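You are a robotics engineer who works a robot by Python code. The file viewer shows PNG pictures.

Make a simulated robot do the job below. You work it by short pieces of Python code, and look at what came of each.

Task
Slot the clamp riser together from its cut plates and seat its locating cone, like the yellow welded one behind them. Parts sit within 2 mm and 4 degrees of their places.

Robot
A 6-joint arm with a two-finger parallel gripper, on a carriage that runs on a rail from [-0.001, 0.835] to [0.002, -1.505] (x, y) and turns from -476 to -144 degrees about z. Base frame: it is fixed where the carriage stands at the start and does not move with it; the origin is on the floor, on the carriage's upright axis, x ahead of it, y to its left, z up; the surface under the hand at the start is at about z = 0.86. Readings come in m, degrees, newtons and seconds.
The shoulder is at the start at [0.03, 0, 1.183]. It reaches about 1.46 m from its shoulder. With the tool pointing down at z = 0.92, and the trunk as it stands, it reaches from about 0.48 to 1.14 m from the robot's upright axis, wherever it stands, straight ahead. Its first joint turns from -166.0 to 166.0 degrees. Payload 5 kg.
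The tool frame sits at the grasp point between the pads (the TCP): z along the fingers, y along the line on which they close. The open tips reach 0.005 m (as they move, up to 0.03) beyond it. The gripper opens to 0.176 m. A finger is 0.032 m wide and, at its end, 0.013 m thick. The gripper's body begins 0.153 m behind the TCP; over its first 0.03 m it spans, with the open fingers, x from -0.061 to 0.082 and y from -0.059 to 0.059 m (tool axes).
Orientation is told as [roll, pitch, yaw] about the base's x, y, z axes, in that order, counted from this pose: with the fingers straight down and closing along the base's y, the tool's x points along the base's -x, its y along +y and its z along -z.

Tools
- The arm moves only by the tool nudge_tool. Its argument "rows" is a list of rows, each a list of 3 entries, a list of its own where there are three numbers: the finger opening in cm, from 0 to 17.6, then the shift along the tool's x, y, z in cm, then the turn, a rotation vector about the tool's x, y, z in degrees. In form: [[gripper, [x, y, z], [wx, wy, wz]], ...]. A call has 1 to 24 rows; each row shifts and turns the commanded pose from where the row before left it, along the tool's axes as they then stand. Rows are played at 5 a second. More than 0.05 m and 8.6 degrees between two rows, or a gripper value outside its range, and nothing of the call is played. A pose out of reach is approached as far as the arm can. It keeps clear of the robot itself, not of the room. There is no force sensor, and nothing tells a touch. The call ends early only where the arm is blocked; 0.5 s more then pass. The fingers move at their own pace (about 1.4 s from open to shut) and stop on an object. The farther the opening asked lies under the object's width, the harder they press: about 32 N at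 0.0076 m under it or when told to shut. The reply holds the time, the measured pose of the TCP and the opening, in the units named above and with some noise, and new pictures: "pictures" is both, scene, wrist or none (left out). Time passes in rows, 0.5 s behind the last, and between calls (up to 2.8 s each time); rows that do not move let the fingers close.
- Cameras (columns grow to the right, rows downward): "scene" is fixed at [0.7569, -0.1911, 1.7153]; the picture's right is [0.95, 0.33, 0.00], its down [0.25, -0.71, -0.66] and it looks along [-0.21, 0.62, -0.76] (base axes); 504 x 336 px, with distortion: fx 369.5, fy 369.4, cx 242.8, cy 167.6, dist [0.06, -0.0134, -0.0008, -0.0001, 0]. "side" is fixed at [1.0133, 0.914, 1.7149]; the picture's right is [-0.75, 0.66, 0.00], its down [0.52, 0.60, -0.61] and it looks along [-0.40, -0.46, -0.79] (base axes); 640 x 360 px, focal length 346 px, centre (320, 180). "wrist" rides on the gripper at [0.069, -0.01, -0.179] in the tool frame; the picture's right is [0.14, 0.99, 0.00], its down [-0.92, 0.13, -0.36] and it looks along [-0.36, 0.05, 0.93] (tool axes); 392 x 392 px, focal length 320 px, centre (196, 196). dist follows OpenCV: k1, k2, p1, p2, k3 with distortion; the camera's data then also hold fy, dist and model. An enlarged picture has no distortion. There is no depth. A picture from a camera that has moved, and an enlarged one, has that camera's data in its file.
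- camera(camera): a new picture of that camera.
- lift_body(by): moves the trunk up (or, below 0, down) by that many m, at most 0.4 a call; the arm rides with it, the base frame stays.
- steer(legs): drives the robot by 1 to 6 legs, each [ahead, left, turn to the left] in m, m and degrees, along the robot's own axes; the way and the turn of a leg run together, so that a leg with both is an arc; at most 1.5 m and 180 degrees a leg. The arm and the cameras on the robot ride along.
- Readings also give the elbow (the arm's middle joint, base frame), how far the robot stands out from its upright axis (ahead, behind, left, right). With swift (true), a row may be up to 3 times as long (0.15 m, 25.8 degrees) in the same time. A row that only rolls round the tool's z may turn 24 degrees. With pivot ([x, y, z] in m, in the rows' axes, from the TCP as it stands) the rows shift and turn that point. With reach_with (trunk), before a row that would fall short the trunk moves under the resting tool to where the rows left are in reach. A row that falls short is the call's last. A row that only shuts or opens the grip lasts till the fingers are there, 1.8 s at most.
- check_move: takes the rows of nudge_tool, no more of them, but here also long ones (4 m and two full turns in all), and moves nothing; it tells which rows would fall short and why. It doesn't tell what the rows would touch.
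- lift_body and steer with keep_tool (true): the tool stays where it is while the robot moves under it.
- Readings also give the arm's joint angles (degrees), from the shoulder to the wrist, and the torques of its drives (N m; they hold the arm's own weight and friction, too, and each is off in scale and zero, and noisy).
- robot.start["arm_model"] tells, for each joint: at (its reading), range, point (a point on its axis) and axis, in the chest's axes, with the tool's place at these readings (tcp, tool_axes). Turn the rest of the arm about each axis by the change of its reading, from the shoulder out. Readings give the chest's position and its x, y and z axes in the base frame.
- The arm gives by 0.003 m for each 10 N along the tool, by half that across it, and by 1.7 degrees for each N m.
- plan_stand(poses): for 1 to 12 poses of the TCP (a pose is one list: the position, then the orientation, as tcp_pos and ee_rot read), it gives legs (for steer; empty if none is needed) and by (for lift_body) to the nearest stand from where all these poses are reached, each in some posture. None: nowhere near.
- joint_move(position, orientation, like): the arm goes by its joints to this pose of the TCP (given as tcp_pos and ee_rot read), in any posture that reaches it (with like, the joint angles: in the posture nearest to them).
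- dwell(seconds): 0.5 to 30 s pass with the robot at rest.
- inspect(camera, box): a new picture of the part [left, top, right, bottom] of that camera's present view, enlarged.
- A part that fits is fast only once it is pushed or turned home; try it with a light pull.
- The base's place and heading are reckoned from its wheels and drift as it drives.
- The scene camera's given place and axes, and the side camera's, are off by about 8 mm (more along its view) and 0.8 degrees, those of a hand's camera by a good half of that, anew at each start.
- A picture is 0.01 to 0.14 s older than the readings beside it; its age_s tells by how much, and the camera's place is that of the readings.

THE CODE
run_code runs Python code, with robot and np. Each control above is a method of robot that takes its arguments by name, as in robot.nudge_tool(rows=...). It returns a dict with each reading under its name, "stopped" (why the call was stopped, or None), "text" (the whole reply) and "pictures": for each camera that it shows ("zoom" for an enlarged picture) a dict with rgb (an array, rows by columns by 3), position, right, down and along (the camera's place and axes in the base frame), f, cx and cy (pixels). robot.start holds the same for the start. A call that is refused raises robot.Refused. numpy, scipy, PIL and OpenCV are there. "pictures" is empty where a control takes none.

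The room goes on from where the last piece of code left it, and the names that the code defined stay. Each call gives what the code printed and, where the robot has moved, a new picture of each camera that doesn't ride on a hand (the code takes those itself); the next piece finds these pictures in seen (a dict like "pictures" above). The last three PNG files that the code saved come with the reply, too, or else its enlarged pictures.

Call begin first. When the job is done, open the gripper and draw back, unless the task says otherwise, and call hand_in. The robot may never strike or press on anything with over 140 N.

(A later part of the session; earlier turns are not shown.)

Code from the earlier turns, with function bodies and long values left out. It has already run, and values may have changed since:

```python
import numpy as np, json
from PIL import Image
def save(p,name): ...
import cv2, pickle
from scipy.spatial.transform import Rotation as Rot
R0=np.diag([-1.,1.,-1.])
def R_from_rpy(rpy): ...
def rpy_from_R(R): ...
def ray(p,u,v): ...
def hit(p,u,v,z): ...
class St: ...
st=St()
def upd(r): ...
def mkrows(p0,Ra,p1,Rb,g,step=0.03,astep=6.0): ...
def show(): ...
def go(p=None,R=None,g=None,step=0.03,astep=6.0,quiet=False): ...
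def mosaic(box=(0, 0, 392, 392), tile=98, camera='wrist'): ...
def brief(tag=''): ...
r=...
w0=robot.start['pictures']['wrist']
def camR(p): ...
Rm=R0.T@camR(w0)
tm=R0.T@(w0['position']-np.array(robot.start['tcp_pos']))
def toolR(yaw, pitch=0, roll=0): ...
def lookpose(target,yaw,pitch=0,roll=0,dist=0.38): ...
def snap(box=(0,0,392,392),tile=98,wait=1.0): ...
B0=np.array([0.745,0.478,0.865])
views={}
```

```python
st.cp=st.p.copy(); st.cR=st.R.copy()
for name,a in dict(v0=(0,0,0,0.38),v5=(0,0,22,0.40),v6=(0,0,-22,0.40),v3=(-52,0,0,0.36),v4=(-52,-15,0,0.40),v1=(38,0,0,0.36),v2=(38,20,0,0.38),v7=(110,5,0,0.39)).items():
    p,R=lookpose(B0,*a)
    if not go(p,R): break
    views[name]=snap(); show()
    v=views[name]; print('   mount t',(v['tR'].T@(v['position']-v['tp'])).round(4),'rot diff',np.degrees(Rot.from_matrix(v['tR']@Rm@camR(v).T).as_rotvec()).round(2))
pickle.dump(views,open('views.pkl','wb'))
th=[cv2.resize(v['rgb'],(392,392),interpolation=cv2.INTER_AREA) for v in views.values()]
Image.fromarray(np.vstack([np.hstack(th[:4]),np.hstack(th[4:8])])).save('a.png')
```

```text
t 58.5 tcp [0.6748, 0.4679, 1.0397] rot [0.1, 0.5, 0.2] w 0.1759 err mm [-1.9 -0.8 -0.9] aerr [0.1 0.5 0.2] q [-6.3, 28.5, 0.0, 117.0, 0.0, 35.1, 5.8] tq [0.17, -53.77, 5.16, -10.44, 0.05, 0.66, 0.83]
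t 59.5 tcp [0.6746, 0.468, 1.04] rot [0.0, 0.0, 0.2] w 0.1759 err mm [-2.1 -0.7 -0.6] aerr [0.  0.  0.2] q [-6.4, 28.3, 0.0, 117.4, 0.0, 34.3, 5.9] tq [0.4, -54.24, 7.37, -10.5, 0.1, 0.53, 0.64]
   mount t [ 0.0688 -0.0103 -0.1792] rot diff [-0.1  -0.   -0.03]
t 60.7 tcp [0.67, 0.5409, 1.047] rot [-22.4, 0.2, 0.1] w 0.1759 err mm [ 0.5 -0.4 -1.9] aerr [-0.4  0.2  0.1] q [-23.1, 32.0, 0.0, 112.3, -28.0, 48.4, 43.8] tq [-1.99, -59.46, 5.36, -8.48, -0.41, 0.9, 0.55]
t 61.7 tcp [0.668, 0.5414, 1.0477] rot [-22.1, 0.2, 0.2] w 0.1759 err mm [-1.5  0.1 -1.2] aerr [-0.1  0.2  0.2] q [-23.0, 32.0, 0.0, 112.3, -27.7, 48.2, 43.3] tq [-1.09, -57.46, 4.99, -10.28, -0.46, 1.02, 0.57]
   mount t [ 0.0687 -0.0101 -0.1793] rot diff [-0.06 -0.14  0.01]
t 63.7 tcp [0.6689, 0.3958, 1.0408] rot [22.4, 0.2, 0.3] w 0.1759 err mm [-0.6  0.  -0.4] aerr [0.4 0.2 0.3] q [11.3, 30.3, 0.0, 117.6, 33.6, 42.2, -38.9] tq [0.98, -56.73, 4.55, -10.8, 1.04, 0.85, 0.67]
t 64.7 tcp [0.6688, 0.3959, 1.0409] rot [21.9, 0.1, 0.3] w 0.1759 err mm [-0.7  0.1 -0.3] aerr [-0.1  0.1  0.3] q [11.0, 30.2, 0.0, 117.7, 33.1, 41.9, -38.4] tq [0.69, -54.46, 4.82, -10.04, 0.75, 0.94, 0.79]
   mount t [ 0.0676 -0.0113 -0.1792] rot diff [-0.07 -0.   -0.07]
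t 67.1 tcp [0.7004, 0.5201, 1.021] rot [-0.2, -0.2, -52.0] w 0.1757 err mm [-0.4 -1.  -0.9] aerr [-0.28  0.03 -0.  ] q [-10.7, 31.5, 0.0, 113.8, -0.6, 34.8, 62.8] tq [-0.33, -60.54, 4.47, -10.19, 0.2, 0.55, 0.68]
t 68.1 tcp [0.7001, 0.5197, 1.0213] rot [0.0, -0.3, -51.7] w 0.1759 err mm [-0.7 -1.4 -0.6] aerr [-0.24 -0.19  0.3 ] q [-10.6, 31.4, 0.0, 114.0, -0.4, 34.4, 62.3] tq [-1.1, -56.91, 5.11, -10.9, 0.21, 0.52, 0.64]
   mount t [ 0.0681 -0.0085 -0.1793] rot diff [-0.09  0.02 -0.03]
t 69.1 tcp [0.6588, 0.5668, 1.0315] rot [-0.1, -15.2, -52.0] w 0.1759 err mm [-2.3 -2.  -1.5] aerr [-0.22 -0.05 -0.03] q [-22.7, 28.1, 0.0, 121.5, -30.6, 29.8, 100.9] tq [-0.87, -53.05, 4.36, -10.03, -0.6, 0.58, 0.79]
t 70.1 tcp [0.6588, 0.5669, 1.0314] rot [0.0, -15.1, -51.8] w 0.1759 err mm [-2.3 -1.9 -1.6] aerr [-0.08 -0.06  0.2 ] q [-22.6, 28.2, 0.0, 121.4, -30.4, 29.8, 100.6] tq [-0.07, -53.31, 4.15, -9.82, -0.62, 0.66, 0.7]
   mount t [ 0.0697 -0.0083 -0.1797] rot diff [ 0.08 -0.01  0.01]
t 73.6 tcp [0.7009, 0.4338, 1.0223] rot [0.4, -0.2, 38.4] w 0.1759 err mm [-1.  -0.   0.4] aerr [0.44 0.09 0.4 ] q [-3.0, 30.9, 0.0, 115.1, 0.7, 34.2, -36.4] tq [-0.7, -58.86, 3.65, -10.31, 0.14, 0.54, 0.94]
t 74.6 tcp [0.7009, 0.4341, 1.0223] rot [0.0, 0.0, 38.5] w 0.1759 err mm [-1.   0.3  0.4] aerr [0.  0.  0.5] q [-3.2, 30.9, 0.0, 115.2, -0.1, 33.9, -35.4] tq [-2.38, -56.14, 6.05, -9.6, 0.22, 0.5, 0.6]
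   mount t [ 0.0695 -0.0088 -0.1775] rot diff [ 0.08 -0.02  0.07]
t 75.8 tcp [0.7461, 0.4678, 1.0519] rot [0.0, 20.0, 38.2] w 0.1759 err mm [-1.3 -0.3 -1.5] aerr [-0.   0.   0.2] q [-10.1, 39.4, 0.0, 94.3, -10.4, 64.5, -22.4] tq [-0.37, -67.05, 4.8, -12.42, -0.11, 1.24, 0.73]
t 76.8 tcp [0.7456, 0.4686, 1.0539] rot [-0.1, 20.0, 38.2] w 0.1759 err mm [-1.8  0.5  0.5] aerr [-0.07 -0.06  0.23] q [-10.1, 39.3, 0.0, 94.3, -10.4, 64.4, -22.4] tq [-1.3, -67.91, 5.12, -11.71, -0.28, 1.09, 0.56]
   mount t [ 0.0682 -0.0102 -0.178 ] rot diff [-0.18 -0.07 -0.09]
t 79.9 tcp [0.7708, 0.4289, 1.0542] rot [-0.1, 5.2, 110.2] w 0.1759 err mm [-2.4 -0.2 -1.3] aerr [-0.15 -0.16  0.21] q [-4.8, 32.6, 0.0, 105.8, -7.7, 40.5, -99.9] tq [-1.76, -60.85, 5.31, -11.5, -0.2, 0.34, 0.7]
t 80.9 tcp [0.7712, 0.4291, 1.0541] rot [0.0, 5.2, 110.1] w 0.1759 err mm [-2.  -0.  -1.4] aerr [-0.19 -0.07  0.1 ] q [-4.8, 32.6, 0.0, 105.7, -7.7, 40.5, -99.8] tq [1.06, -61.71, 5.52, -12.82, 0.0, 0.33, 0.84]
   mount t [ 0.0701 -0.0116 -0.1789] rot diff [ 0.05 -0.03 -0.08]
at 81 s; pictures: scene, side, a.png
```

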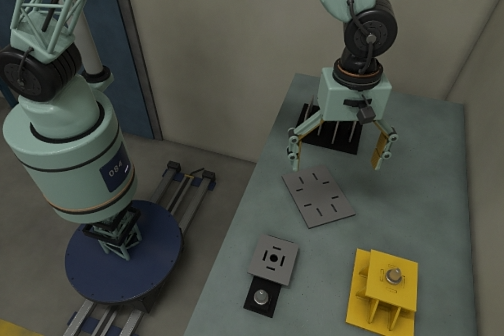

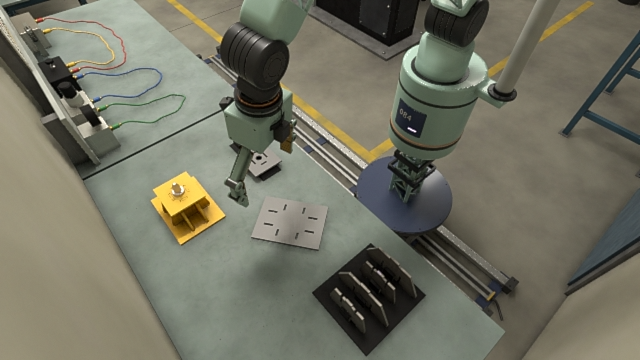

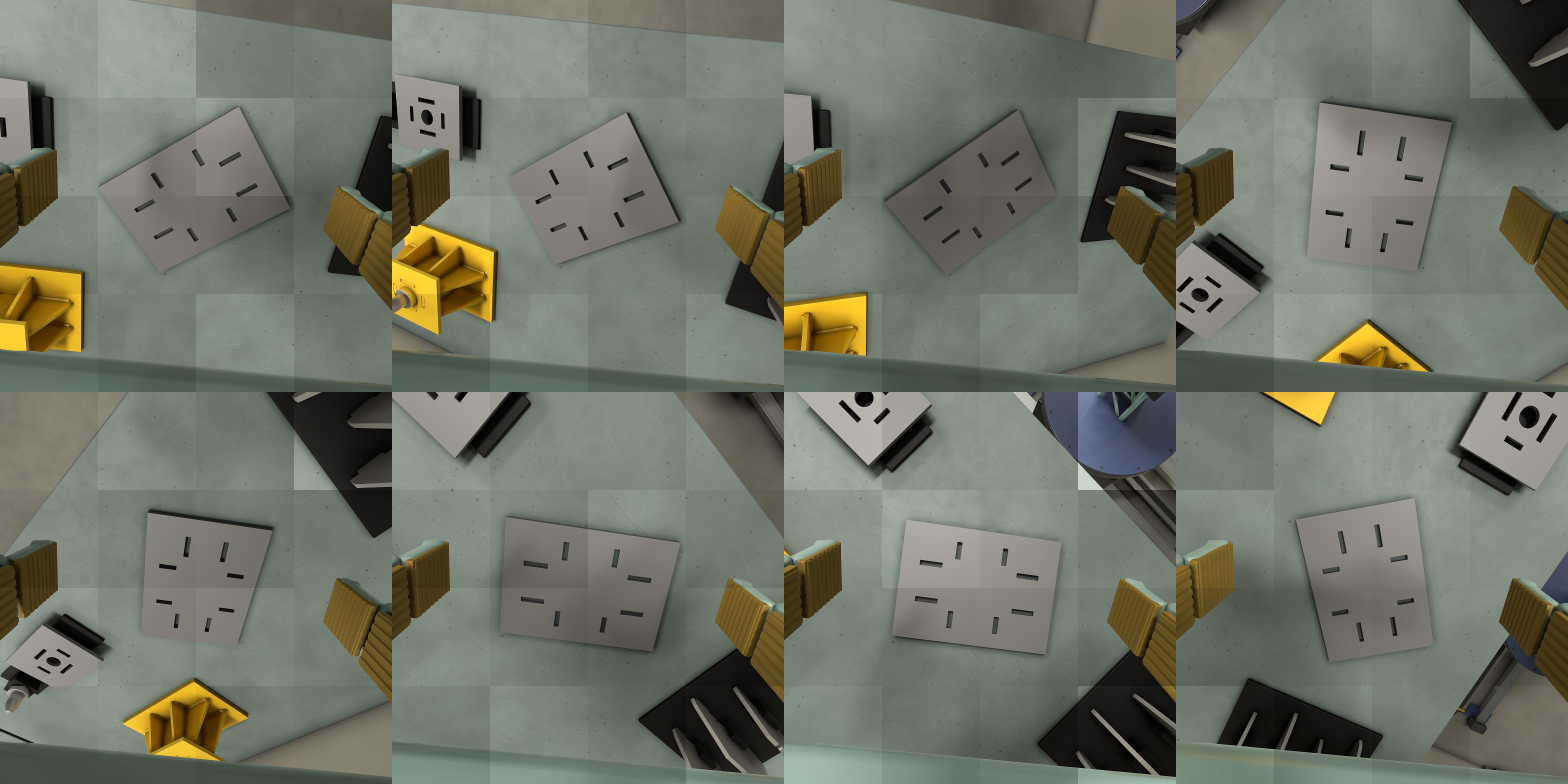

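```python
from scipy.optimize import least_squares
def proj_raw(c,Rc,f,cx,cy,P):
    q=(np.atleast_2d(P)-c)@Rc
    return np.column_stack([f*q[:,0]/q[:,2]+cx-0.5,f*q[:,1]/q[:,2]+cy-0.5])   # pixel-index coordinates
def gray(v): return cv2.cvtColor(np.asarray(v['rgb']).astype(np.uint8),cv2.COLOR_RGB2GRAY).astype(np.float32)
def hp(v):
    g=np.log(gray(v)+5); out=np.zeros_like(g)
    for j in range(0,g.shape[0],392):
        for i in range(0,g.shape[1],392):
            t=g[j:j+392,i:i+392]; out[j:j+392,i:i+392]=cv2.GaussianBlur(t,(0,0),1.0)-cv2.GaussianBlur(t,(0,0),6)
    return out
def tablemask(v):
    a=np.asarray(v['rgb']).astype(float)+1
    m=((a[...,1]/a[...,0]>1.08)&(a[...,1]/a[...,0]<1.3)&(a[...,1]>50)&(a[...,2]>a[...,0]*0.98)).astype(np.uint8)
    m=cv2.morphologyEx(m,cv2.MORPH_CLOSE,np.ones((11,11),np.uint8)); m[1380:]=0
    return cv2.erode(m,np.ones((25,25),np.uint8))
X0,Y0,RES,NN=0.55,0.22,0.0003,1700
gx,gy=np.meshgrid(X0+np.arange(NN)*RES,Y0+np.arange(NN)*RES)
G=np.column_stack([gx.ravel(),gy.ravel(),np.full(gx.size,0.86)])
rect={}
for k,v in views.items():
    uv=proj_raw(v['position'],camR(v),v['f'],v['cx'],v['cy'],G).astype(np.float32).reshape(NN,NN,2)
    rect[k]=(cv2.remap(hp(v),uv[...,0],uv[...,1],cv2.INTER_LINEAR),cv2.remap(tablemask(v),uv[...,0],uv[...,1],cv2.INTER_NEAREST))
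ref='v0'
I,M=rect[ref]
b=cv2.GaussianBlur(-I,(0,0),1.5)*M
mx=cv2.dilate(b,np.ones((31,31),np.uint8))
ys,xs=np.where((b==mx)&(b>0.035))
print(len(xs))
obs=[]
h=22;s=45
for n,(x,y) in enumerate(zip(xs,ys)):
    if min(x,y)<h+s+1 or max(x,y)>NN-h-s-2: continue
    T=I[y-h:y+h+1,x-h:x+h+1]
    if M[y-h:y+h+1,x-h:x+h+1].mean()<0.95: continue
    o=[]
    for k,(J,MJ) in rect.items():
        W=J[y-h-s:y+h+s+1,x-h-s:x+h+s+1]
        c=cv2.matchTemplate(W,T,cv2.TM_CCOEFF_NORMED); j,i=np.unravel_index(c.argmax(),c.shape)
        if c[j,i]<0.72 or min(i,j)<1 or max(i,j)>2*s-1 or not MJ[y+j-s,x+i-s]: continue
        dx=0.5*(c[j,i-1]-c[j,i+1])/(c[j,i-1]-2*c[j,i]+c[j,i+1]); dy=0.5*(c[j-1,i]-c[j+1,i])/(c[j-1,i]-2*c[j,i]+c[j+1,i])
        P=[X0+(x+i-s+dx)*RES,Y0+(y+j-s+dy)*RES,0.86]; v=views[k]
        o.append((k,proj_raw(v['position'],camR(v),v['f'],v['cx'],v['cy'],P)[0],np.array(P)))
    if len(o)>=3: obs.append(o)
print(len(obs))
for k in views:
    d=np.array([(q[2]-o[0][2])[:2] for o in obs for q in o if q[0]==k]); print(k,len(d),np.median(d,0).round(4),d.std(0).round(4))
```

```text
137
93
v0 93 [0. 0.] [0. 0.]
v5 76 [-0.0002  0.0004] [0.0004 0.0002]
v6 89 [ 0.0012 -0.0007] [0.0004 0.0003]
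v3 50 [0.0023 0.0027] [0.0006 0.0003]
v4 63 [0.001  0.0038] [0.0017 0.001 ]
v1 75 [ 0.0012 -0.001 ] [0.0003 0.0005]
v2 56 [0.0022 0.0001] [0.0004 0.0013]
v7 80 [ 0.0074 -0.0018] [0.0023 0.0018]
at 81 s; pictures: none, as the robot has not moved
```

```python
keys=list(views)
oi=np.array([n for n,o in enumerate(obs) for q in o]); ok_=np.array([keys.index(q[0]) for o in obs for q in o]); ouv=np.array([q[1] for o in obs for q in o])
Pinit=np.array([o[0][2][:2] for o in obs])
def ba(mode,sp=0.0007,sr=0.07):
    def cams(x):
        out=[]
        for n,k in enumerate(keys):
            v=views[k]; Rc=camR(v)
            if mode=='cam': c=v['position']
            else: c=v['tp']+Rc@Rm.T@tm
            e=x[7+6*n:13+6*n]
            out.append((c+Rc@x[:3]+e[:3]*1e-3,Rot.from_rotvec(np.radians(e[3:])).as_matrix()@Rc@Rot.from_rotvec(x[3:6]).as_matrix()))
        return out
    def f(x):
        P=np.column_stack([x[7+6*len(keys):].reshape(-1,2),np.full(len(obs),x[6])])
        res=np.zeros_like(ouv)
        for n,(c,Rc) in enumerate(cams(x)):
            m=ok_==n; v=views[keys[n]]
            res[m]=proj_raw(c,Rc,v['f'],v['cx'],v['cy'],P[oi[m]])-ouv[m]
        e=x[7:7+6*len(keys)].reshape(-1,6)
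        return np.concatenate([res.ravel()/0.2,(e[:,:3]*1e-3/sp).ravel(),(e[:,3:]/sr).ravel()])
    x0=np.concatenate([np.zeros(6),[0.86],np.zeros(6*len(keys)),Pinit.ravel()])
    s=least_squares(f,x0,loss='soft_l1',f_scale=3,x_scale='jac')
    r=s.fun[:ouv.size]*0.2
    print(mode,'rms px',r.std(),'median',np.median(abs(r)),'dt mm',(s.x[:3]*1e3).round(2),'dr',np.degrees(s.x[3:6]).round(3),'z',s.x[6])
    print(s.x[7:7+6*len(keys)].reshape(-1,6).round(2))
    C=np.linalg.inv(s.jac.T@s.jac); print('sd',np.sqrt(np.diag(C))[:7]*[1e3,1e3,1e3,57.3,57.3,57.3,1e3])
    return s
s1=ba('cam'); s2=ba('tcp')
```

```text
cam rms px 2.444054798974102 median 0.048337171359321474 dt mm [ -1.06  -0.86 -13.  ] dr [-0.499  0.158  0.362] z 0.8587418093687581
[[ 1.05  0.52 -0.46 -0.03  0.01  0.02]
 [ 0.34  0.55 -0.25 -0.02 -0.09  0.03]
 [-0.9   0.34  0.05  0.01  0.02 -0.02]
 [-0.77  0.21 -0.48  0.05 -0.04  0.01]
 [ 0.15 -0.1  -0.09  0.04  0.06  0.01]
 [ 0.85 -1.1   0.08  0.04  0.01  0.02]
 [ 0.31 -0.63  0.72 -0.04 -0.01 -0.05]
 [-1.08  0.09  0.47  0.01 -0.02  0.03]]
sd [0.41972581 0.53565051 6.67033852 0.0261273  0.040336   0.087153
 1.12029902]
tcp rms px 2.4440196732903807 median 0.048518553632561634 dt mm [-0.75 -1.57 -5.45] dr [-0.5    0.137  0.419] z 0.8606499355862427
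[[ 0.74  0.29  0.03 -0.04  0.    0.01]
 [ 0.11 -0.2   0.05 -0.02 -0.06  0.02]
 [-0.02 -0.15 -0.42  0.01 -0.01 -0.03]
 [-0.18  0.24  0.44  0.04 -0.04  0.01]
 [ 0.3   0.29  0.55  0.03  0.07  0.01]
 [-0.65 -0.75 -0.74  0.04  0.02  0.02]
 [-0.11 -0.15 -0.35 -0.03  0.   -0.06]
 [-0.17  0.4   0.42  0.   -0.01  0.03]]
sd [0.40540983 0.50688775 6.78996507 0.02599337 0.03974971 0.08551192
 1.09297728]
at 81 s; pictures: none, as the robot has not moved
```

```python
p,R=lookpose(B0,0,0,0,0.38); go(p,R)
test=[]
for d in [[0,0,0],[0,0,0.002],[0,0,0.002],[0,0,-0.002],[0,0,-0.002],[0,0.001,0],[0,0.001,0],[0,-0.001,0],[0,-0.001,0],[0.001,0,0],[0,0,0.0003],[0,0,0.0003],[0,0,0.0003],[0,0,0.0003]]:
    go(st.cp+np.array(d),quiet=True)
    v=snap(); v['cp']=st.cp.copy(); v['q']=st.r['joint angles']; v['chest']=st.r['chest position']; test.append(v)
    print((st.cp*1000).round(1),((st.p-st.cp)*1000).round(1),((v['position']-st.cR@tm-st.cp)*1000).round(1),st.r['ee_rot'],v['along'],v['q'])
```

```text
t 85.2 tcp [0.6757, 0.4677, 1.0402] rot [-0.2, 0.0, 0.0] w 0.1759 err mm [-1.  -1.  -0.4] aerr [-0.2  0.   0. ] q [-6.4, 28.3, 0.0, 117.4, -0.3, 34.2, 6.3] tq [-0.76, -52.66, 5.39, -10.32, 0.02, 0.53, 0.72]
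[ 676.7  468.7 1040.6] [-0.8 -1.1 -0.7] [-0.9 -1.7 -0.3] [-0.1, 0.0, 0.2] [ 0.3585  0.0483 -0.9322] [-6.4, 28.3, 0.0, 117.4, -0.3, 34.4, 6.1]
[ 676.7  468.7 1042.6] [-1.1 -1.2  0.5] [-1.  -0.2 -1.8] [-0.2, 0.0, 0.2] [ 0.3598  0.0481 -0.9318] [-6.4, 28.2, 0.0, 117.3, -0.3, 34.6, 6.1]
[ 676.7  468.7 1044.6] [-0.8 -0.8  0.6] [-0.9 -0.1 -0.6] [-0.2, 0.0, 0.2] [ 0.3581  0.0494 -0.9324] [-6.5, 28.0, 0.0, 117.2, -0.3, 34.8, 6.2]
[ 676.7  468.7 1042.6] [-1.6 -0.9 -0.4] [-1.3 -0.5 -0.6] [-0.2, 0.0, 0.2] [ 0.3587  0.0482 -0.9323] [-6.4, 28.1, 0.0, 117.3, -0.3, 34.6, 6.1]
[ 676.7  468.7 1040.6] [-1.1 -1.6  0.3] [-1.8 -0.6 -0.4] [-0.2, 0.0, 0.2] [ 0.3594  0.0476 -0.932 ] [-6.5, 28.2, 0.0, 117.4, -0.3, 34.4, 6.2]
[ 676.7  469.7 1040.6] [-1.1 -2.6  0.3] [-1.8 -1.6 -0.4] [-0.2, 0.0, 0.2] [ 0.3594  0.0476 -0.932 ] [-6.5, 28.2, 0.0, 117.4, -0.3, 34.4, 6.2]
[ 676.7  470.7 1040.6] [-1.6 -0.6 -0.6] [-1.8 -0.4 -0.1] [-0.2, 0.0, 0.2] [ 0.3589  0.0481 -0.9322] [-6.6, 28.2, 0.0, 117.4, -0.3, 34.4, 6.2]
[ 676.7  469.7 1040.6] [-1.7  0.4 -0.6] [-1.9  0.6 -0.1] [-0.2, 0.0, 0.2] [ 0.3589  0.0481 -0.9322] [-6.6, 28.2, 0.0, 117.4, -0.3, 34.4, 6.2]
[ 676.7  468.7 1040.6] [-1.3 -0.  -0.6] [-1.3 -0.9 -0.5] [-0.2, 0.0, 0.2] [ 0.3582  0.0478 -0.9325] [-6.5, 28.3, 0.0, 117.4, -0.3, 34.4, 6.1]
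[ 677.7  468.7 1040.6] [-0.2  0.6 -0.2] [-2.4 -0.7 -0.8] [-0.2, 0.0, 0.2] [ 0.3601  0.0492 -0.9317] [-6.5, 28.3, 0.0, 117.2, -0.3, 34.5, 6.1]
[ 677.7  468.7 1040.9] [-0.2  0.6 -0.5] [-2.4 -0.7 -1.1] [-0.2, 0.0, 0.2] [ 0.3601  0.0492 -0.9317] [-6.5, 28.3, 0.0, 117.2, -0.3, 34.5, 6.1]
[ 677.7  468.7 1041.2] [-0.2  0.6 -0.8] [-2.4 -0.7 -1.4] [-0.2, 0.0, 0.2] [ 0.3601  0.0492 -0.9317] [-6.5, 28.3, 0.0, 117.2, -0.3, 34.5, 6.1]
[ 677.7  468.7 1041.5] [-2.6 -0.3 -2.1] [-1.  -0.1 -0.3] [-0.2, 0.0, 0.2] [ 0.3574  0.0491 -0.9327] [-6.5, 28.3, 0.0, 117.2, -0.3, 34.6, 6.1]
[ 677.7  468.7 1041.8] [-2.6 -0.3 -2.4] [-1.  -0.1 -0.6] [-0.2, 0.0, 0.2] [ 0.3574  0.0491 -0.9327] [-6.5, 28.3, 0.0, 117.2, -0.3, 34.6, 6.1]
at 105 s; pictures: scene, side, 503_zoom.png, 504_zoom.png, 505_zoom.png
```

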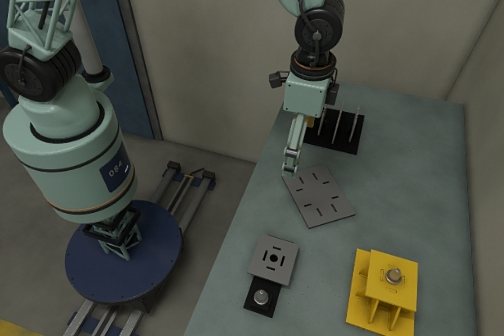

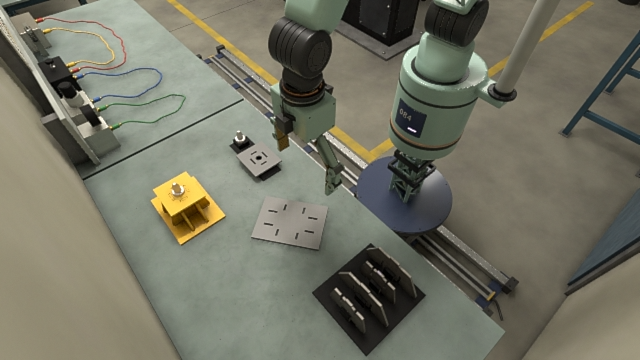

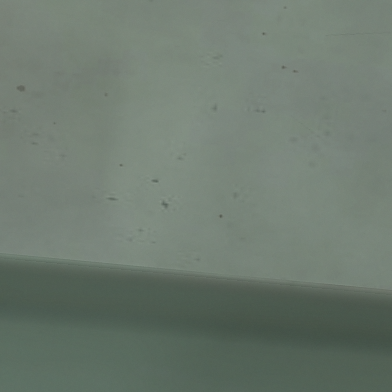

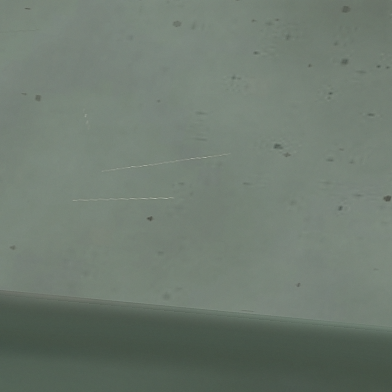

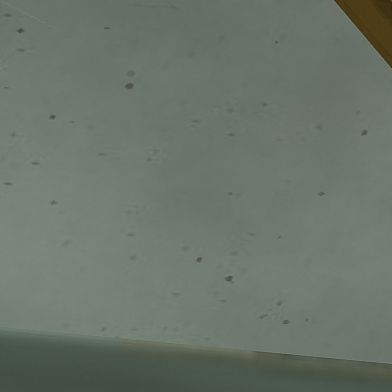

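```python
def cam_from_ba(s,mode,n):
    x=s.x; v=views[keys[n]]; Rc=camR(v); c=v['position'] if mode=='cam' else v['tp']+Rc@Rm.T@tm
    e=x[7+6*n:13+6*n]
    return (c+Rc@x[:3]+e[:3]*1e-3,Rot.from_rotvec(np.radians(e[3:])).as_matrix()@Rc@Rot.from_rotvec(x[3:6]).as_matrix())
cal=St(); cal.dt=s2.x[:3].copy(); cal.dr=s2.x[3:6].copy(); cal.z=s2.x[6]
def prior_cam(v):
    Rc=camR(v); c=0.5*(v['position']+v['tp']+Rc@Rm.T@tm)
    return c+Rc@cal.dt, Rc@Rot.from_rotvec(cal.dr).as_matrix()
def vproj(v,P): return proj_raw(v['c'],v['Rc'],v['f'],v['cx'],v['cy'],P)
def patch(v,P,h,res=0.0003):
    if 'hp' not in v: v['hp']=hp(v); v['tm']=tablemask(v)
    a=np.arange(-h,h+1)*res; gx,gy=np.meshgrid(P[0]+a,P[1]+a)
    uv=vproj(v,np.column_stack([gx.ravel(),gy.ravel(),np.full(gx.size,P[2])])).astype(np.float32).reshape(2*h+1,2*h+1,2)
    return cv2.remap(v['hp'],uv[...,0],uv[...,1],cv2.INTER_LINEAR),cv2.remap(v['tm'],uv[...,0],uv[...,1],cv2.INTER_NEAREST)
def match(v,P,T,s=12,thr=0.75,res=0.0003):
    h=T.shape[0]//2
    uv=vproj(v,P)[0]; H,W=v['rgb'].shape[:2]
    if not(10<uv[0]<W-10 and 10<uv[1]<H-10) or (P-v['c'])@v['Rc'][:,2]<0: return None
    Wd,M=patch(v,P,h+s,res)
    if M[s:-s,s:-s].mean()<0.8: return None
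    c=cv2.matchTemplate(Wd,T,cv2.TM_CCOEFF_NORMED); j,i=np.unravel_index(c.argmax(),c.shape)
    if c[j,i]<thr or min(i,j)<1 or max(i,j)>2*s-1: return None
    dx=0.5*(c[j,i-1]-c[j,i+1])/(c[j,i-1]-2*c[j,i]+c[j,i+1]); dy=0.5*(c[j-1,i]-c[j+1,i])/(c[j-1,i]-2*c[j,i]+c[j+1,i])
    return vproj(v,P+np.array([(i-s+dx)*res,(j-s+dy)*res,0]))[0]
for n,k in enumerate(keys): views[k]['c'],views[k]['Rc']=cam_from_ba(s2,'tcp',n)
MP=np.column_stack([s2.x[7+6*len(keys):].reshape(-1,2),np.full(len(obs),cal.z)])
MT=[patch(views['v0'],P,16)[0] for P in MP]
def localize(v,verbose=False,s=14):
    v['c'],v['Rc']=prior_cam(v); c0,Rc0=v['c'].copy(),v['Rc'].copy()
    for it in range(2):
        ms=[(n,match(v,P,T,s if it==0 else 4)) for n,(P,T) in enumerate(zip(MP,MT))]; ms=[m for m in ms if m[1] is not None]
        if len(ms)<4: print('localize: few matches',len(ms)); v['nm']=len(ms); v['obs']=[]; return v
        idx=np.array([m[0] for m in ms]); uv=np.array([m[1] for m in ms])
        def f(x): return np.concatenate([(proj_raw(c0+x[:3]*1e-3,Rot.from_rotvec(np.radians(x[3:])).as_matrix()@Rc0,v['f'],v['cx'],v['cy'],MP[idx])-uv).ravel()/0.15,x[:3]/0.7,x[3:]/0.07])
        so=least_squares(f,np.zeros(6),loss='soft_l1',f_scale=2); so=least_squares(f,so.x,loss='cauchy',f_scale=3); x=so.x
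        v['c']=c0+x[:3]*1e-3; v['Rc']=Rot.from_rotvec(np.radians(x[3:])).as_matrix()@Rc0
    r=np.linalg.norm(so.fun[:-6].reshape(-1,2),axis=1)*0.15
    v['obs']=[(i,u) for i,u,e in zip(idx,uv,r) if e<1.0]; v['nm']=len(v['obs'])
    v['sd']=np.sqrt(np.diag(np.linalg.inv(so.jac.T@so.jac)))
    if verbose: print('loc n',v['nm'],'med',np.median(r).round(2),'corr',x.round(2),'sd',v['sd'].round(2))
    return v
def tool_of(v):
    Rn=v['Rc']@Rot.from_rotvec(cal.dr).as_matrix().T
    R=Rn@Rm.T
    return v['c']-Rn@cal.dt-R@tm,R
for v in test:
    localize(v); p,R=tool_of(v)
    print((v['cp']*1000).round(1),'true err',((p-v['cp'])*1000).round(2),'read err',((v['tp']-v['cp'])*1000).round(1),rpy_from_R(R).round(2),v['nm'])
save(test[-1],'a.png'); Image.fromarray(np.zeros((8,8,3),np.uint8)).save('a.png')
```

```text
[ 676.7  468.7 1040.6] true err [-1.21 -0.71 -0.88] read err [-0.8 -1.1 -0.7] [-0.09  0.01  0.32] 91
[ 676.7  468.7 1042.6] true err [-1.21 -0.7  -0.9 ] read err [-1.1 -1.2  0.5] [-0.1   0.02  0.31] 92
[ 676.7  468.7 1044.6] true err [-1.51  0.19 -0.94] read err [-0.8 -0.8  0.6] [-0.09  0.02  0.32] 93
[ 676.7  468.7 1042.6] true err [-1.22 -0.74 -0.3 ] read err [-1.6 -0.9 -0.4] [-0.1   0.02  0.31] 92
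[ 676.7  468.7 1040.6] true err [-1.51  0.2  -0.25] read err [-1.1 -1.6  0.3] [-0.09  0.02  0.31] 92
[ 676.7  469.7 1040.6] true err [-1.52 -0.82 -0.27] read err [-1.1 -2.6  0.3] [-0.09  0.02  0.32] 93
[ 676.7  470.7 1040.6] true err [-1.82 -0.88 -0.26] read err [-1.6 -0.6 -0.6] [-0.09  0.02  0.32] 91
[ 676.7  469.7 1040.6] true err [-1.82  0.11 -0.24] read err [-1.7  0.4 -0.6] [-0.09  0.02  0.32] 92
[ 676.7  468.7 1040.6] true err [-1.37 -0.24 -0.63] read err [-1.3 -0.  -0.6] [-0.1   0.03  0.31] 92
[ 677.7  468.7 1040.6] true err [-1.45  0.1  -0.63] read err [-0.2  0.6 -0.2] [-0.1   0.02  0.31] 93
[ 677.7  468.7 1040.9] true err [-1.44  0.1  -0.95] read err [-0.2  0.6 -0.5] [-0.1   0.02  0.31] 91
[ 677.7  468.7 1041.2] true err [-1.45  0.11 -1.25] read err [-0.2  0.6 -0.8] [-0.1   0.02  0.31] 92
[ 677.7  468.7 1041.5] true err [-1.44  0.1  -0.59] read err [-2.6 -0.3 -2.1] [-0.1   0.02  0.31] 93
[ 677.7  468.7 1041.8] true err [-1.42  0.11 -0.86] read err [-2.6 -0.3 -2.4] [-0.1   0.02  0.31] 93
at 105 s; pictures: a.png
```

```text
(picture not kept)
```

```python
K0=np.array([0.73,0.76,0.90])
plan=dict(r0=([0.70,0.76,0.90],0,-28,0,0.42),r1=(K0,0,10,0,0.38),r2=(K0,90,0,0,0.37),r3=(K0,90,-15,-25,0.42),r4=(K0,90,0,25,0.40))
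for name,a in plan.items():
    p,R=lookpose(*a); print(name,p.round(3),(R@Rm[:,2]).round(2),'tips',(p+R[:,1]*0.1).round(2),(p-R[:,1]*0.1).round(2),'wrist',(p-R[:,2]*0.33).round(2))
```

```text
r0 [0.527 0.749 1.049] [ 0.75  0.05 -0.65] tips [0.53 0.85 1.05] [0.53 0.65 1.05] wrist [0.37 0.75 1.34]
r1 [0.693 0.751 1.085] [ 0.19  0.05 -0.98] tips [0.69 0.85 1.08] [0.69 0.65 1.08] wrist [0.75 0.75 1.41]
r2 [0.739 0.695 1.066] [-0.05  0.36 -0.93] tips [0.64 0.7  1.07] [0.84 0.7  1.07] wrist [0.74 0.7  1.4 ]
r3 [0.83  0.631 1.06 ] [-0.44  0.56 -0.7 ] tips [0.74 0.62 1.1 ] [0.92 0.64 1.02] wrist [0.97 0.55 1.35]
r4 [0.657 0.684 1.08 ] [ 0.35  0.36 -0.87] tips [0.57 0.68 1.04] [0.75 0.68 1.12] wrist [0.52 0.68 1.38]
at 105 s; pictures: none, as the robot has not moved
```

```python
def take(name,box=(0,0,392,392),tile=98,wait=1.2):
    v=snap(box,tile,wait); v['cp']=st.cp.copy(); v['cR']=st.cR.copy(); v['w']=st.w; v['c'],v['Rc']=prior_cam(v); views[name]=v; return v
for name in ['r0','r1','r4','r2','r3']:
    p,R=lookpose(*plan[name])
    if not go(p,R): break
    take(name)
save(views['r0'],'a.png'); save(views['r1'],'b.png'); save(views['r3'],'c.png')
```

```text
t 107.2 tcp [0.5648, 0.676, 1.0478] rot [-0.1, -20.8, 0.2] w 0.1759 err mm [ 37.7 -72.8  -1.3] aerr [-0.1   7.2   0.16] q [-33.8, 21.2, 0.0, 136.0, -65.3, 12.4, 96.3] tq [-0.47, -42.42, 5.89, -7.93, -0.23, 0.67, 0.77]
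t 110.8 tcp [0.7346, 0.679, 1.0601] rot [0.2, 17.3, 0.4] w 0.1759 err mm [ 41.4 -71.7 -24.7] aerr [0.17 7.3  0.35] q [-19.4, 41.0, 0.0, 88.9, 6.1, 66.6, 15.5] tq [0.61, -71.94, 6.04, -12.67, 0.44, 1.41, 0.44]
t 115.7 tcp [0.6961, 0.611, 1.0624] rot [-17.9, -0.1, 90.2] w 0.1759 err mm [ 38.9 -73.5 -17.9] aerr [0.09 7.1  0.21] q [-20.8, 25.2, 0.0, 122.9, -21.8, 16.3, -49.5] tq [0.4, -47.97, 5.05, -12.43, -0.27, -0.13, 0.72]
t 118.4 tcp [0.7775, 0.622, 1.0362] rot [7.5, -0.2, 90.0] w 0.1759 err mm [ 38.7 -73.2 -30. ] aerr [0.2  7.5  0.01] q [-16.0, 39.6, 0.0, 93.8, 2.7, 53.8, -76.1] tq [0.59, -73.47, 5.01, -12.8, 0.24, 0.84, 0.45]
t 121.1 tcp [0.866, 0.5604, 1.0212] rot [32.4, -14.6, 88.3] w 0.1759 err mm [ 35.9 -71.  -39.2] aerr [-0.29  7.16  0.19] q [-5.1, 59.5, 0.0, 58.9, 15.8, 93.5, -91.4] tq [0.46, -80.67, 6.34, -13.27, 0.75, 1.63, 0.53]
at 122 s; pictures: scene, side, a.png, b.png, c.png
```

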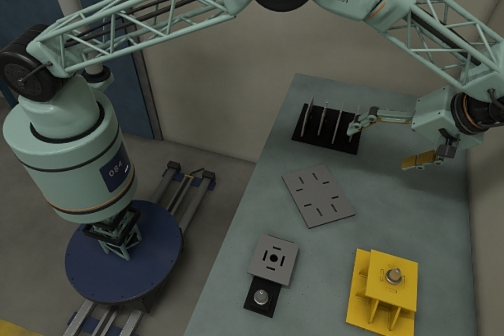

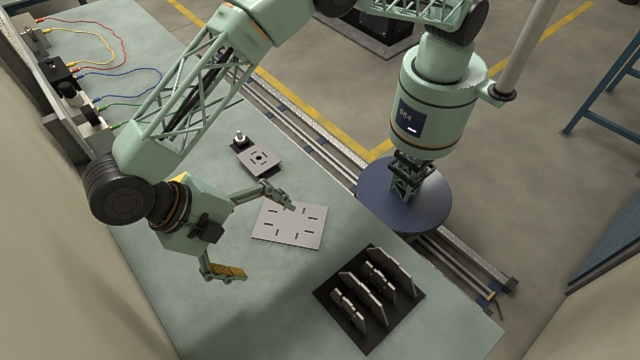

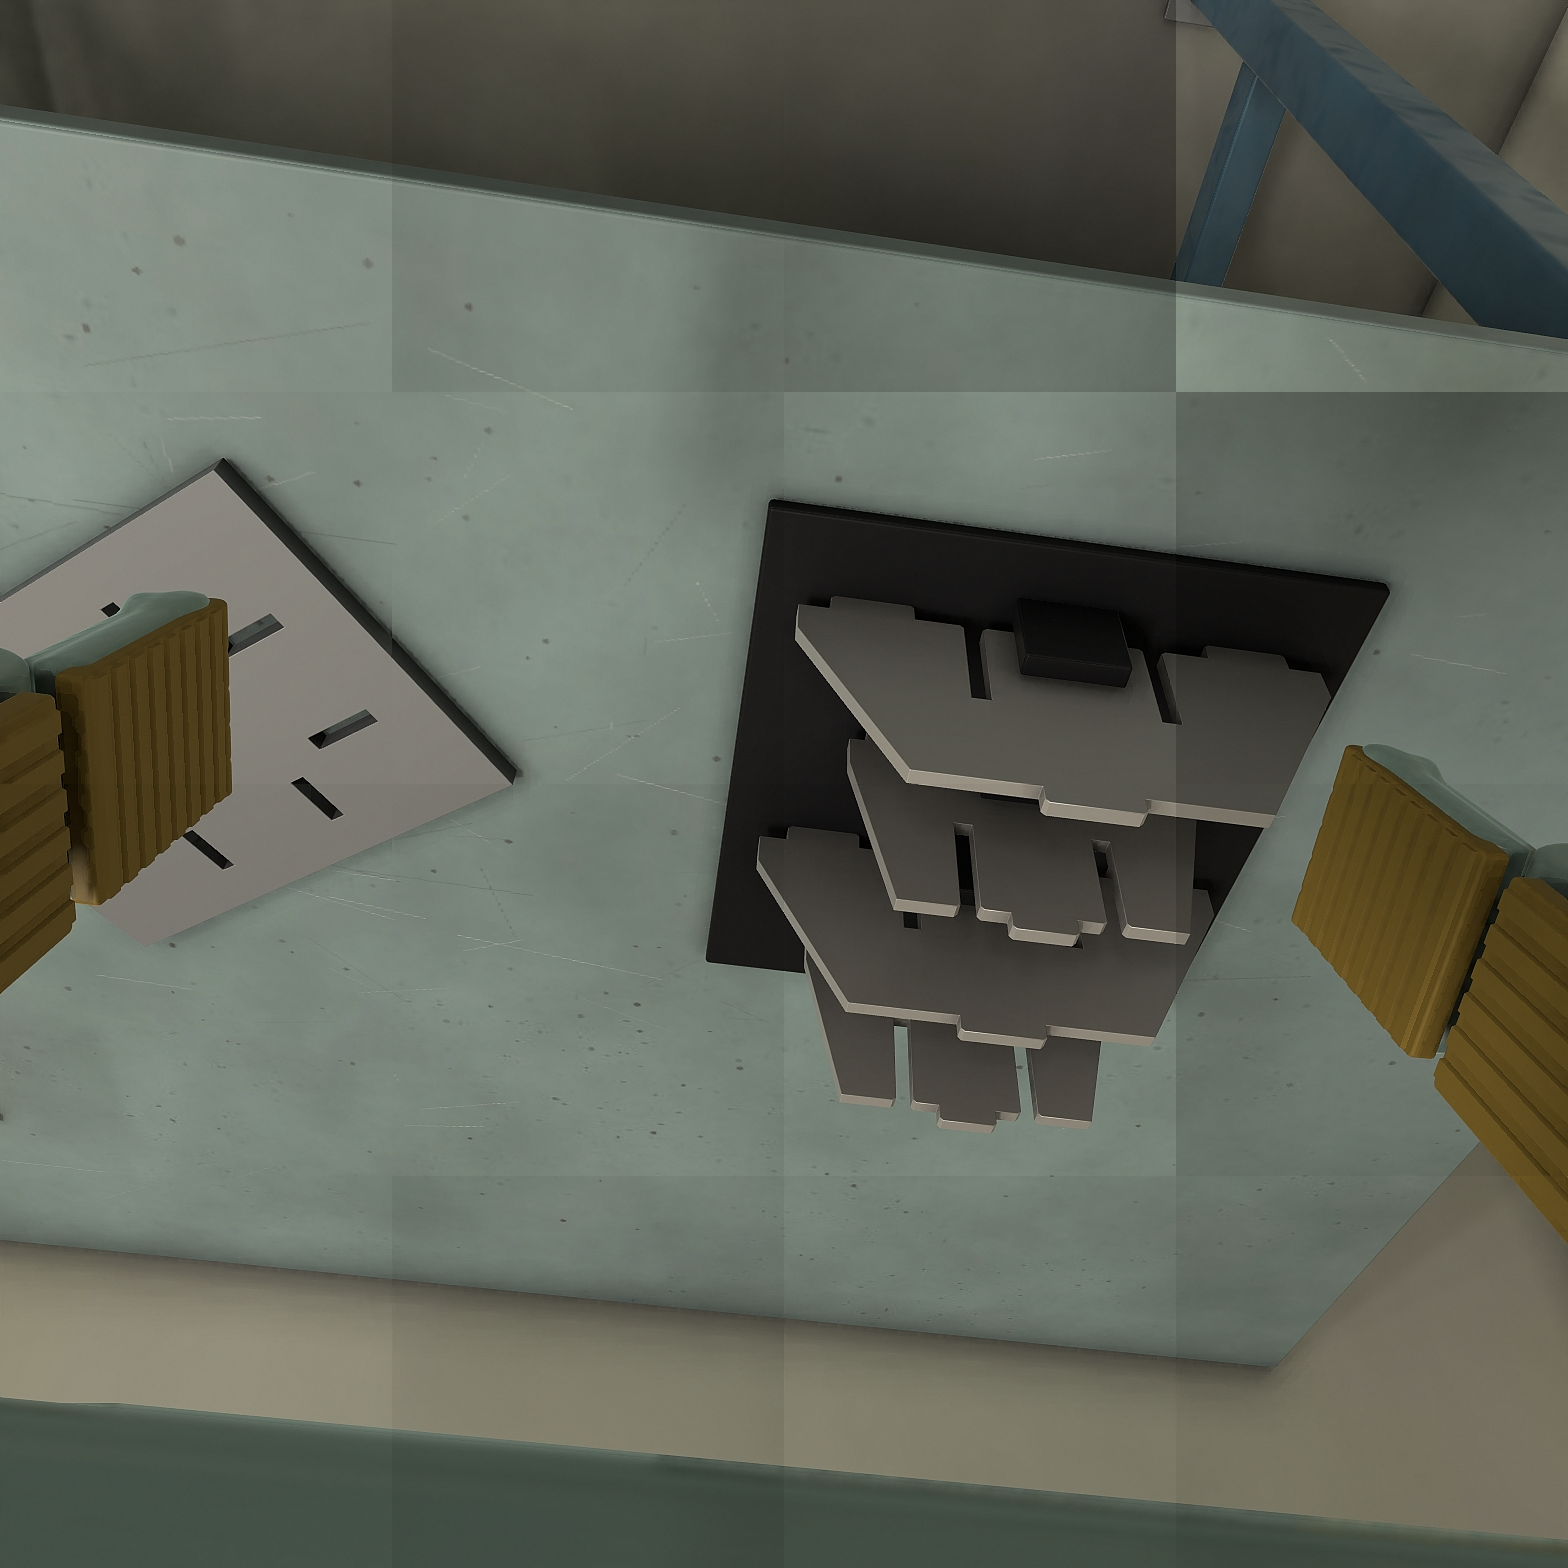

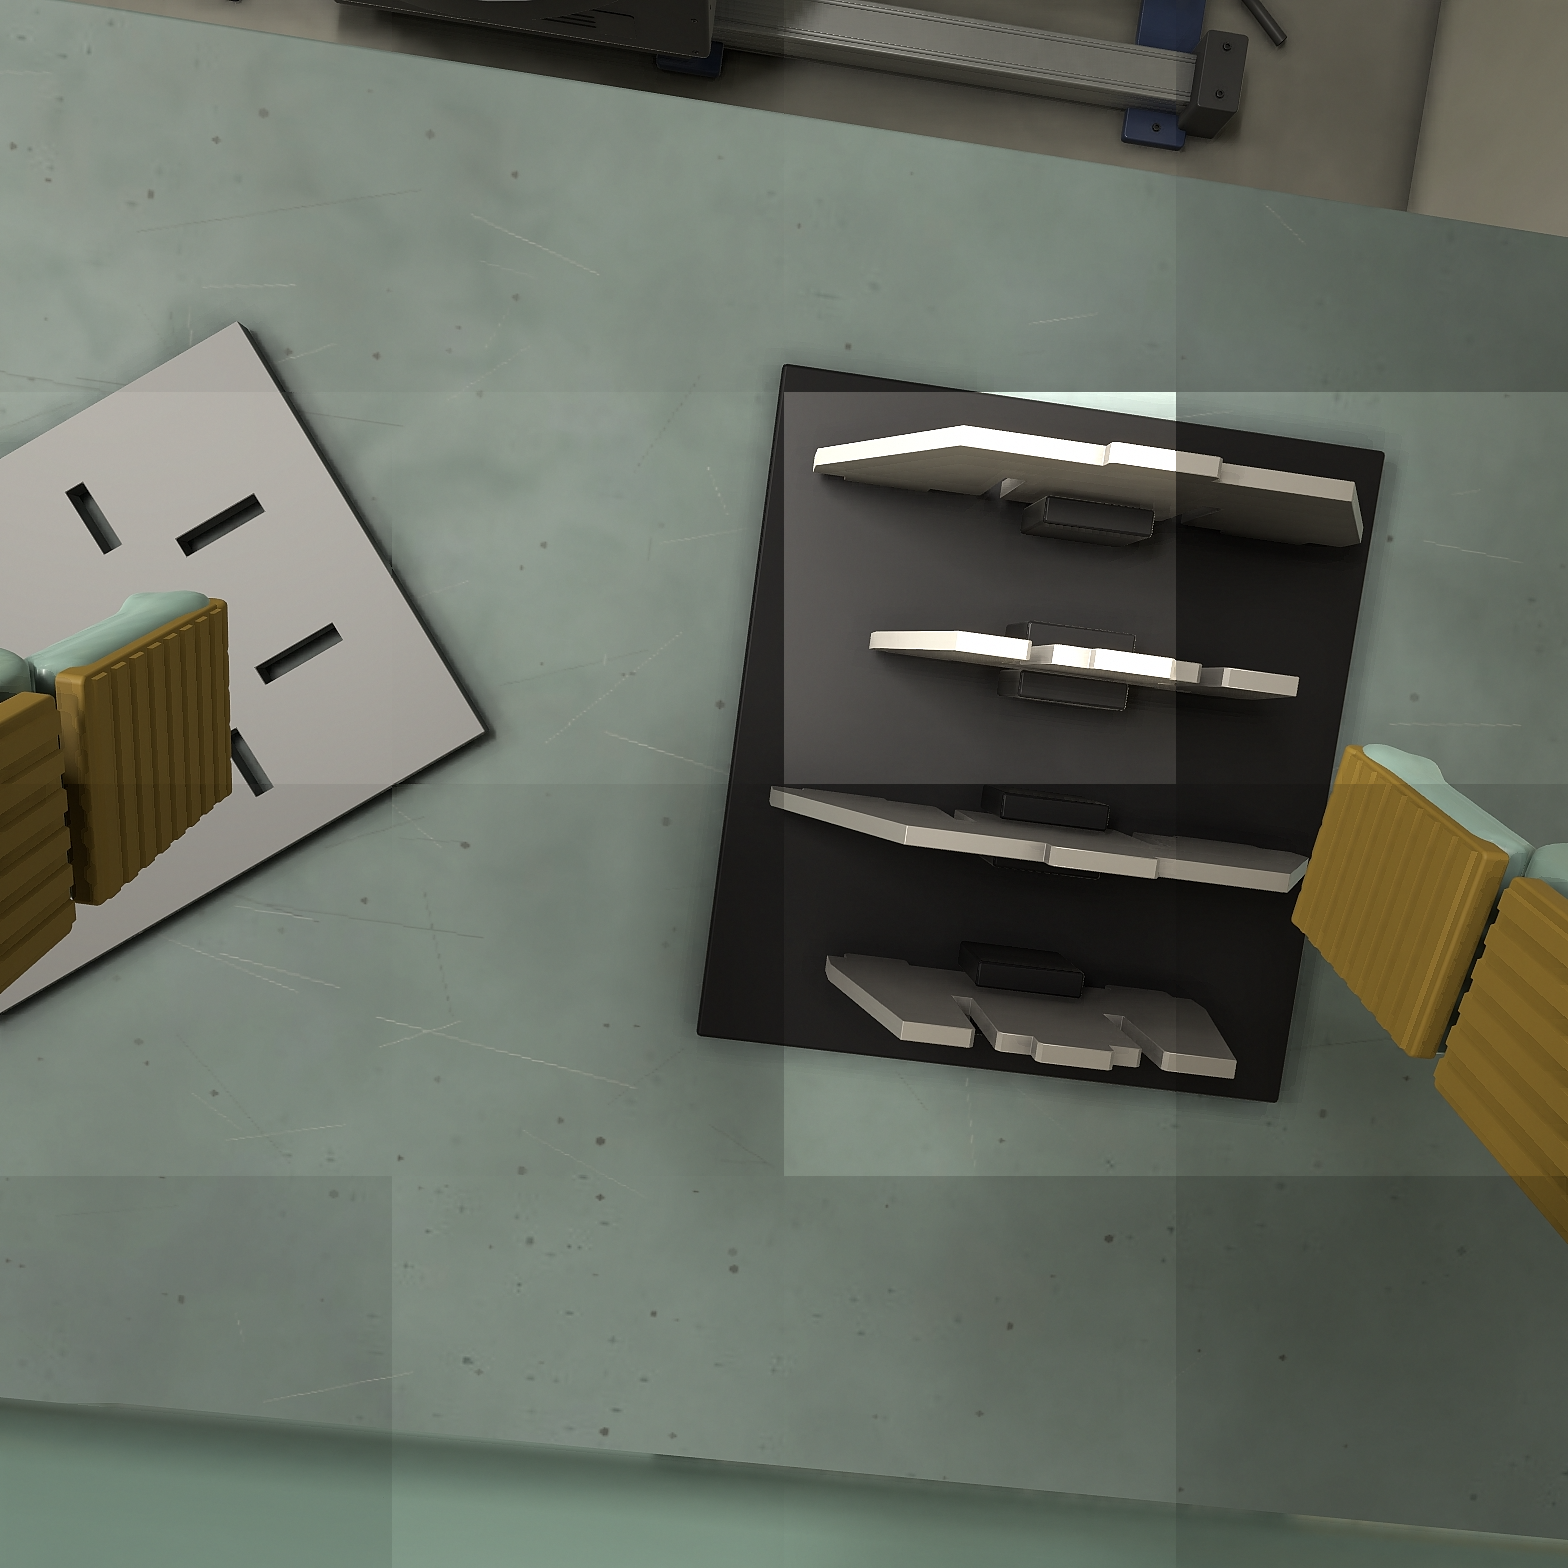

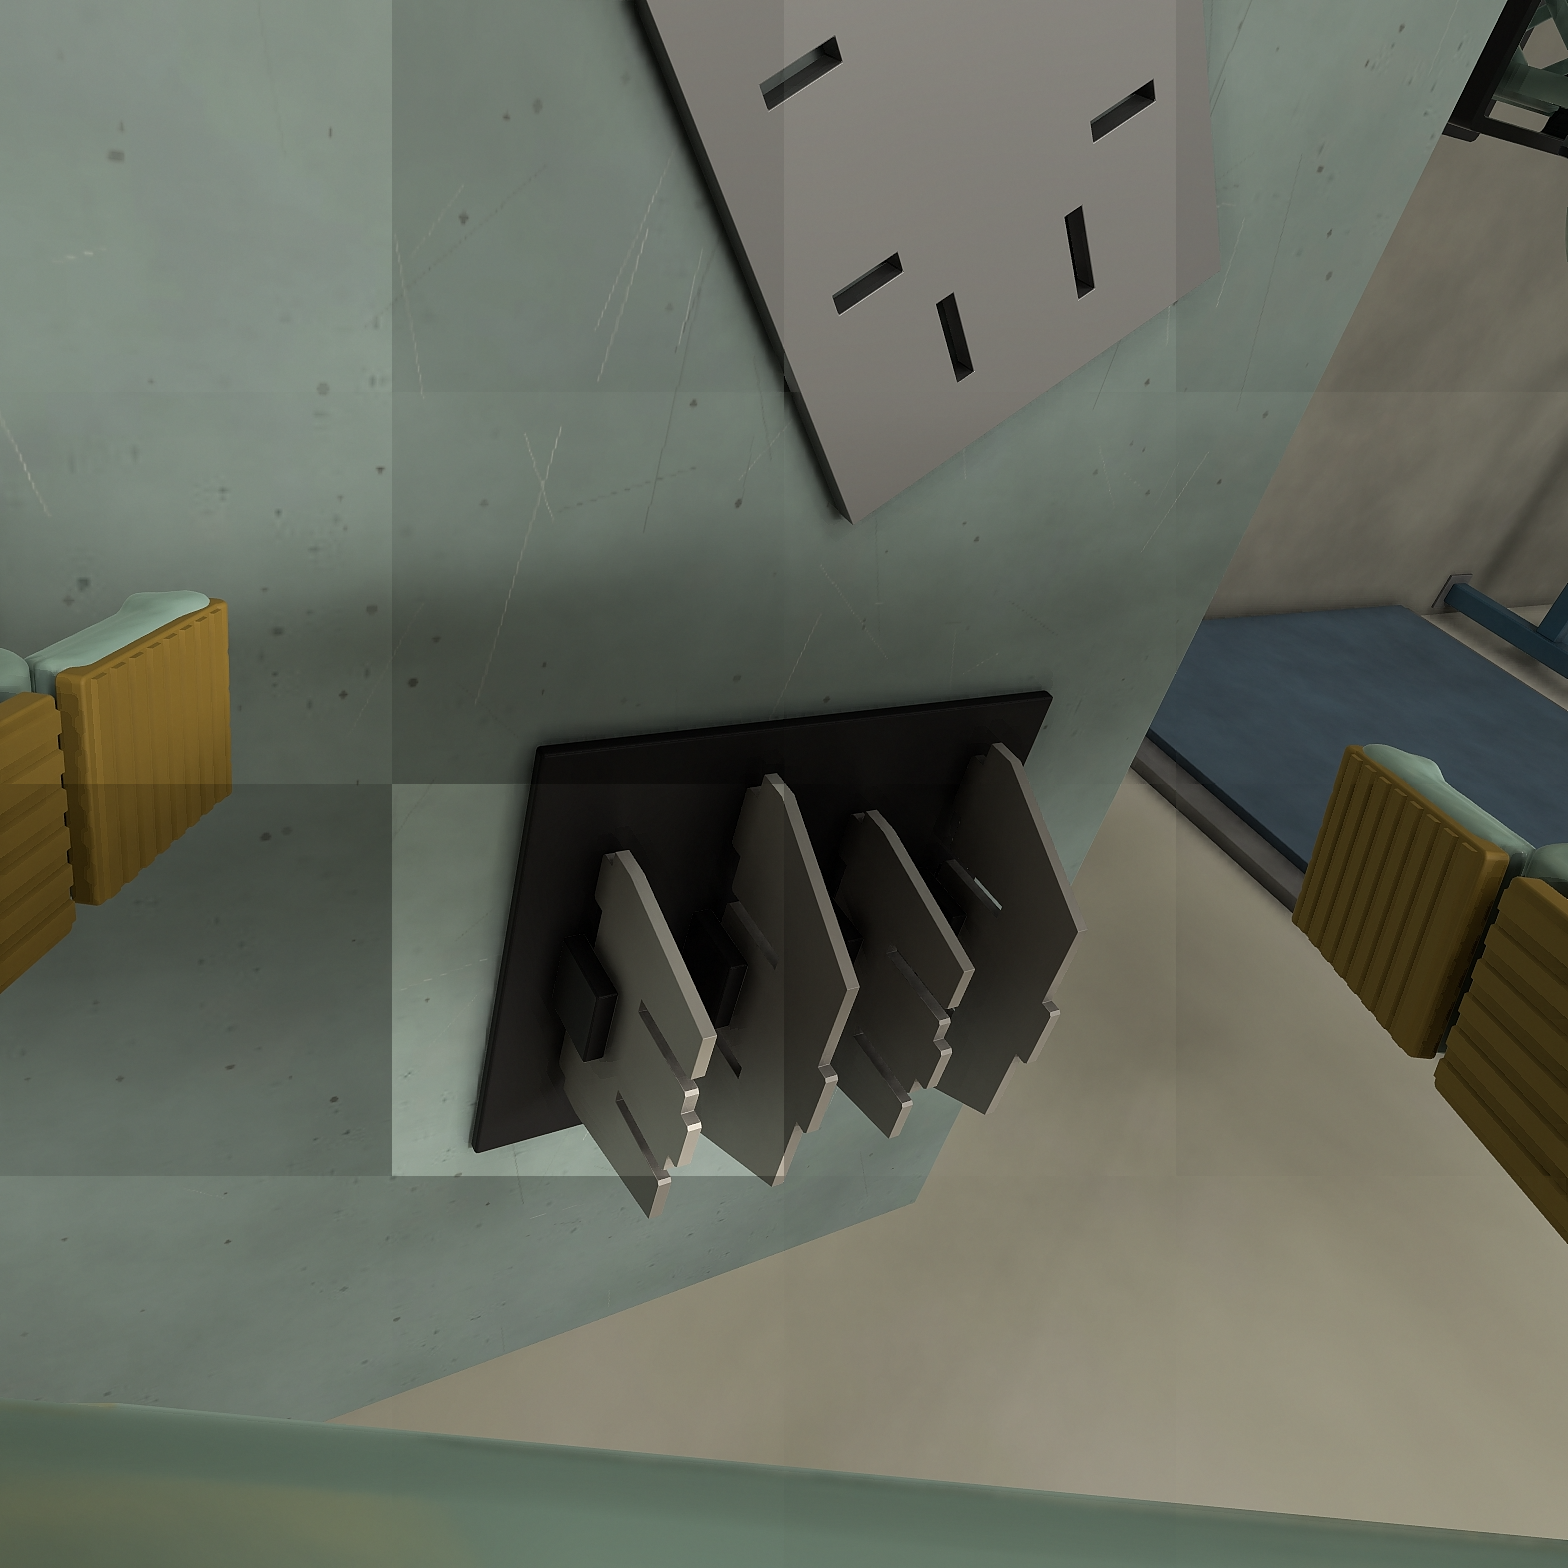

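```python
st.cp=st.p.copy(); st.cR=st.R.copy()
rows=mkrows(st.cp,st.cR,np.array([0.74,0.55,1.10]),toolR(90),17.6)
c=robot.check_move(rows=rows); print(c.keys(), c['text'])
def go(p=None,R=None,g=None,step=0.03,astep=6.0,quiet=False,tol=0.008,check=True):
    p=st.cp.copy() if p is None else np.array(p,float)
    if R is None: R=st.cR.copy()
    R=np.array(R,float)
    if R.shape==(3,): R=R_from_rpy(R)
    if g is not None: st.g=g
    rows=mkrows(st.cp,st.cR,p,R,st.g,step,astep)
    p0,Ra=st.cp.copy(),st.cR.copy(); rv=Rot.from_matrix(Ra.T@R).as_rotvec(); N=len(rows)
    for i in range(0,N,24):
        if check and (np.linalg.norm(p-p0)>0.03 or np.linalg.norm(rv)>0.1):
            c=robot.check_move(rows=rows[i:i+24])
            if c['text'].strip()!=OKTEXT and not okcheck(c): raise RuntimeError('check_move: '+c['text'])
        r=upd(robot.nudge_tool(rows=rows[i:i+24]))
        fr=min(i+24,N)/N; pe=p0+(p-p0)*fr; Re=Ra@Rot.from_rotvec(rv*fr).as_matrix()
        st.cp,st.cR=pe,Re
        if r.get('stopped') or np.linalg.norm(st.p-pe)>tol or np.degrees(Rot.from_matrix(st.R@Re.T).magnitude())>3:
            show(); print(r['text']); raise RuntimeError('move did not arrive')
    if not quiet: show()
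    return True
print({k:v for k,v in c.items() if k!='text'})
```

```text
dict_keys(['stopped', 'text', 'every row is in reach', 'pictures']) every row is in reach
{'stopped': None, 'every row is in reach': '', 'pictures': {}}
at 122 s; pictures: scene, side
```

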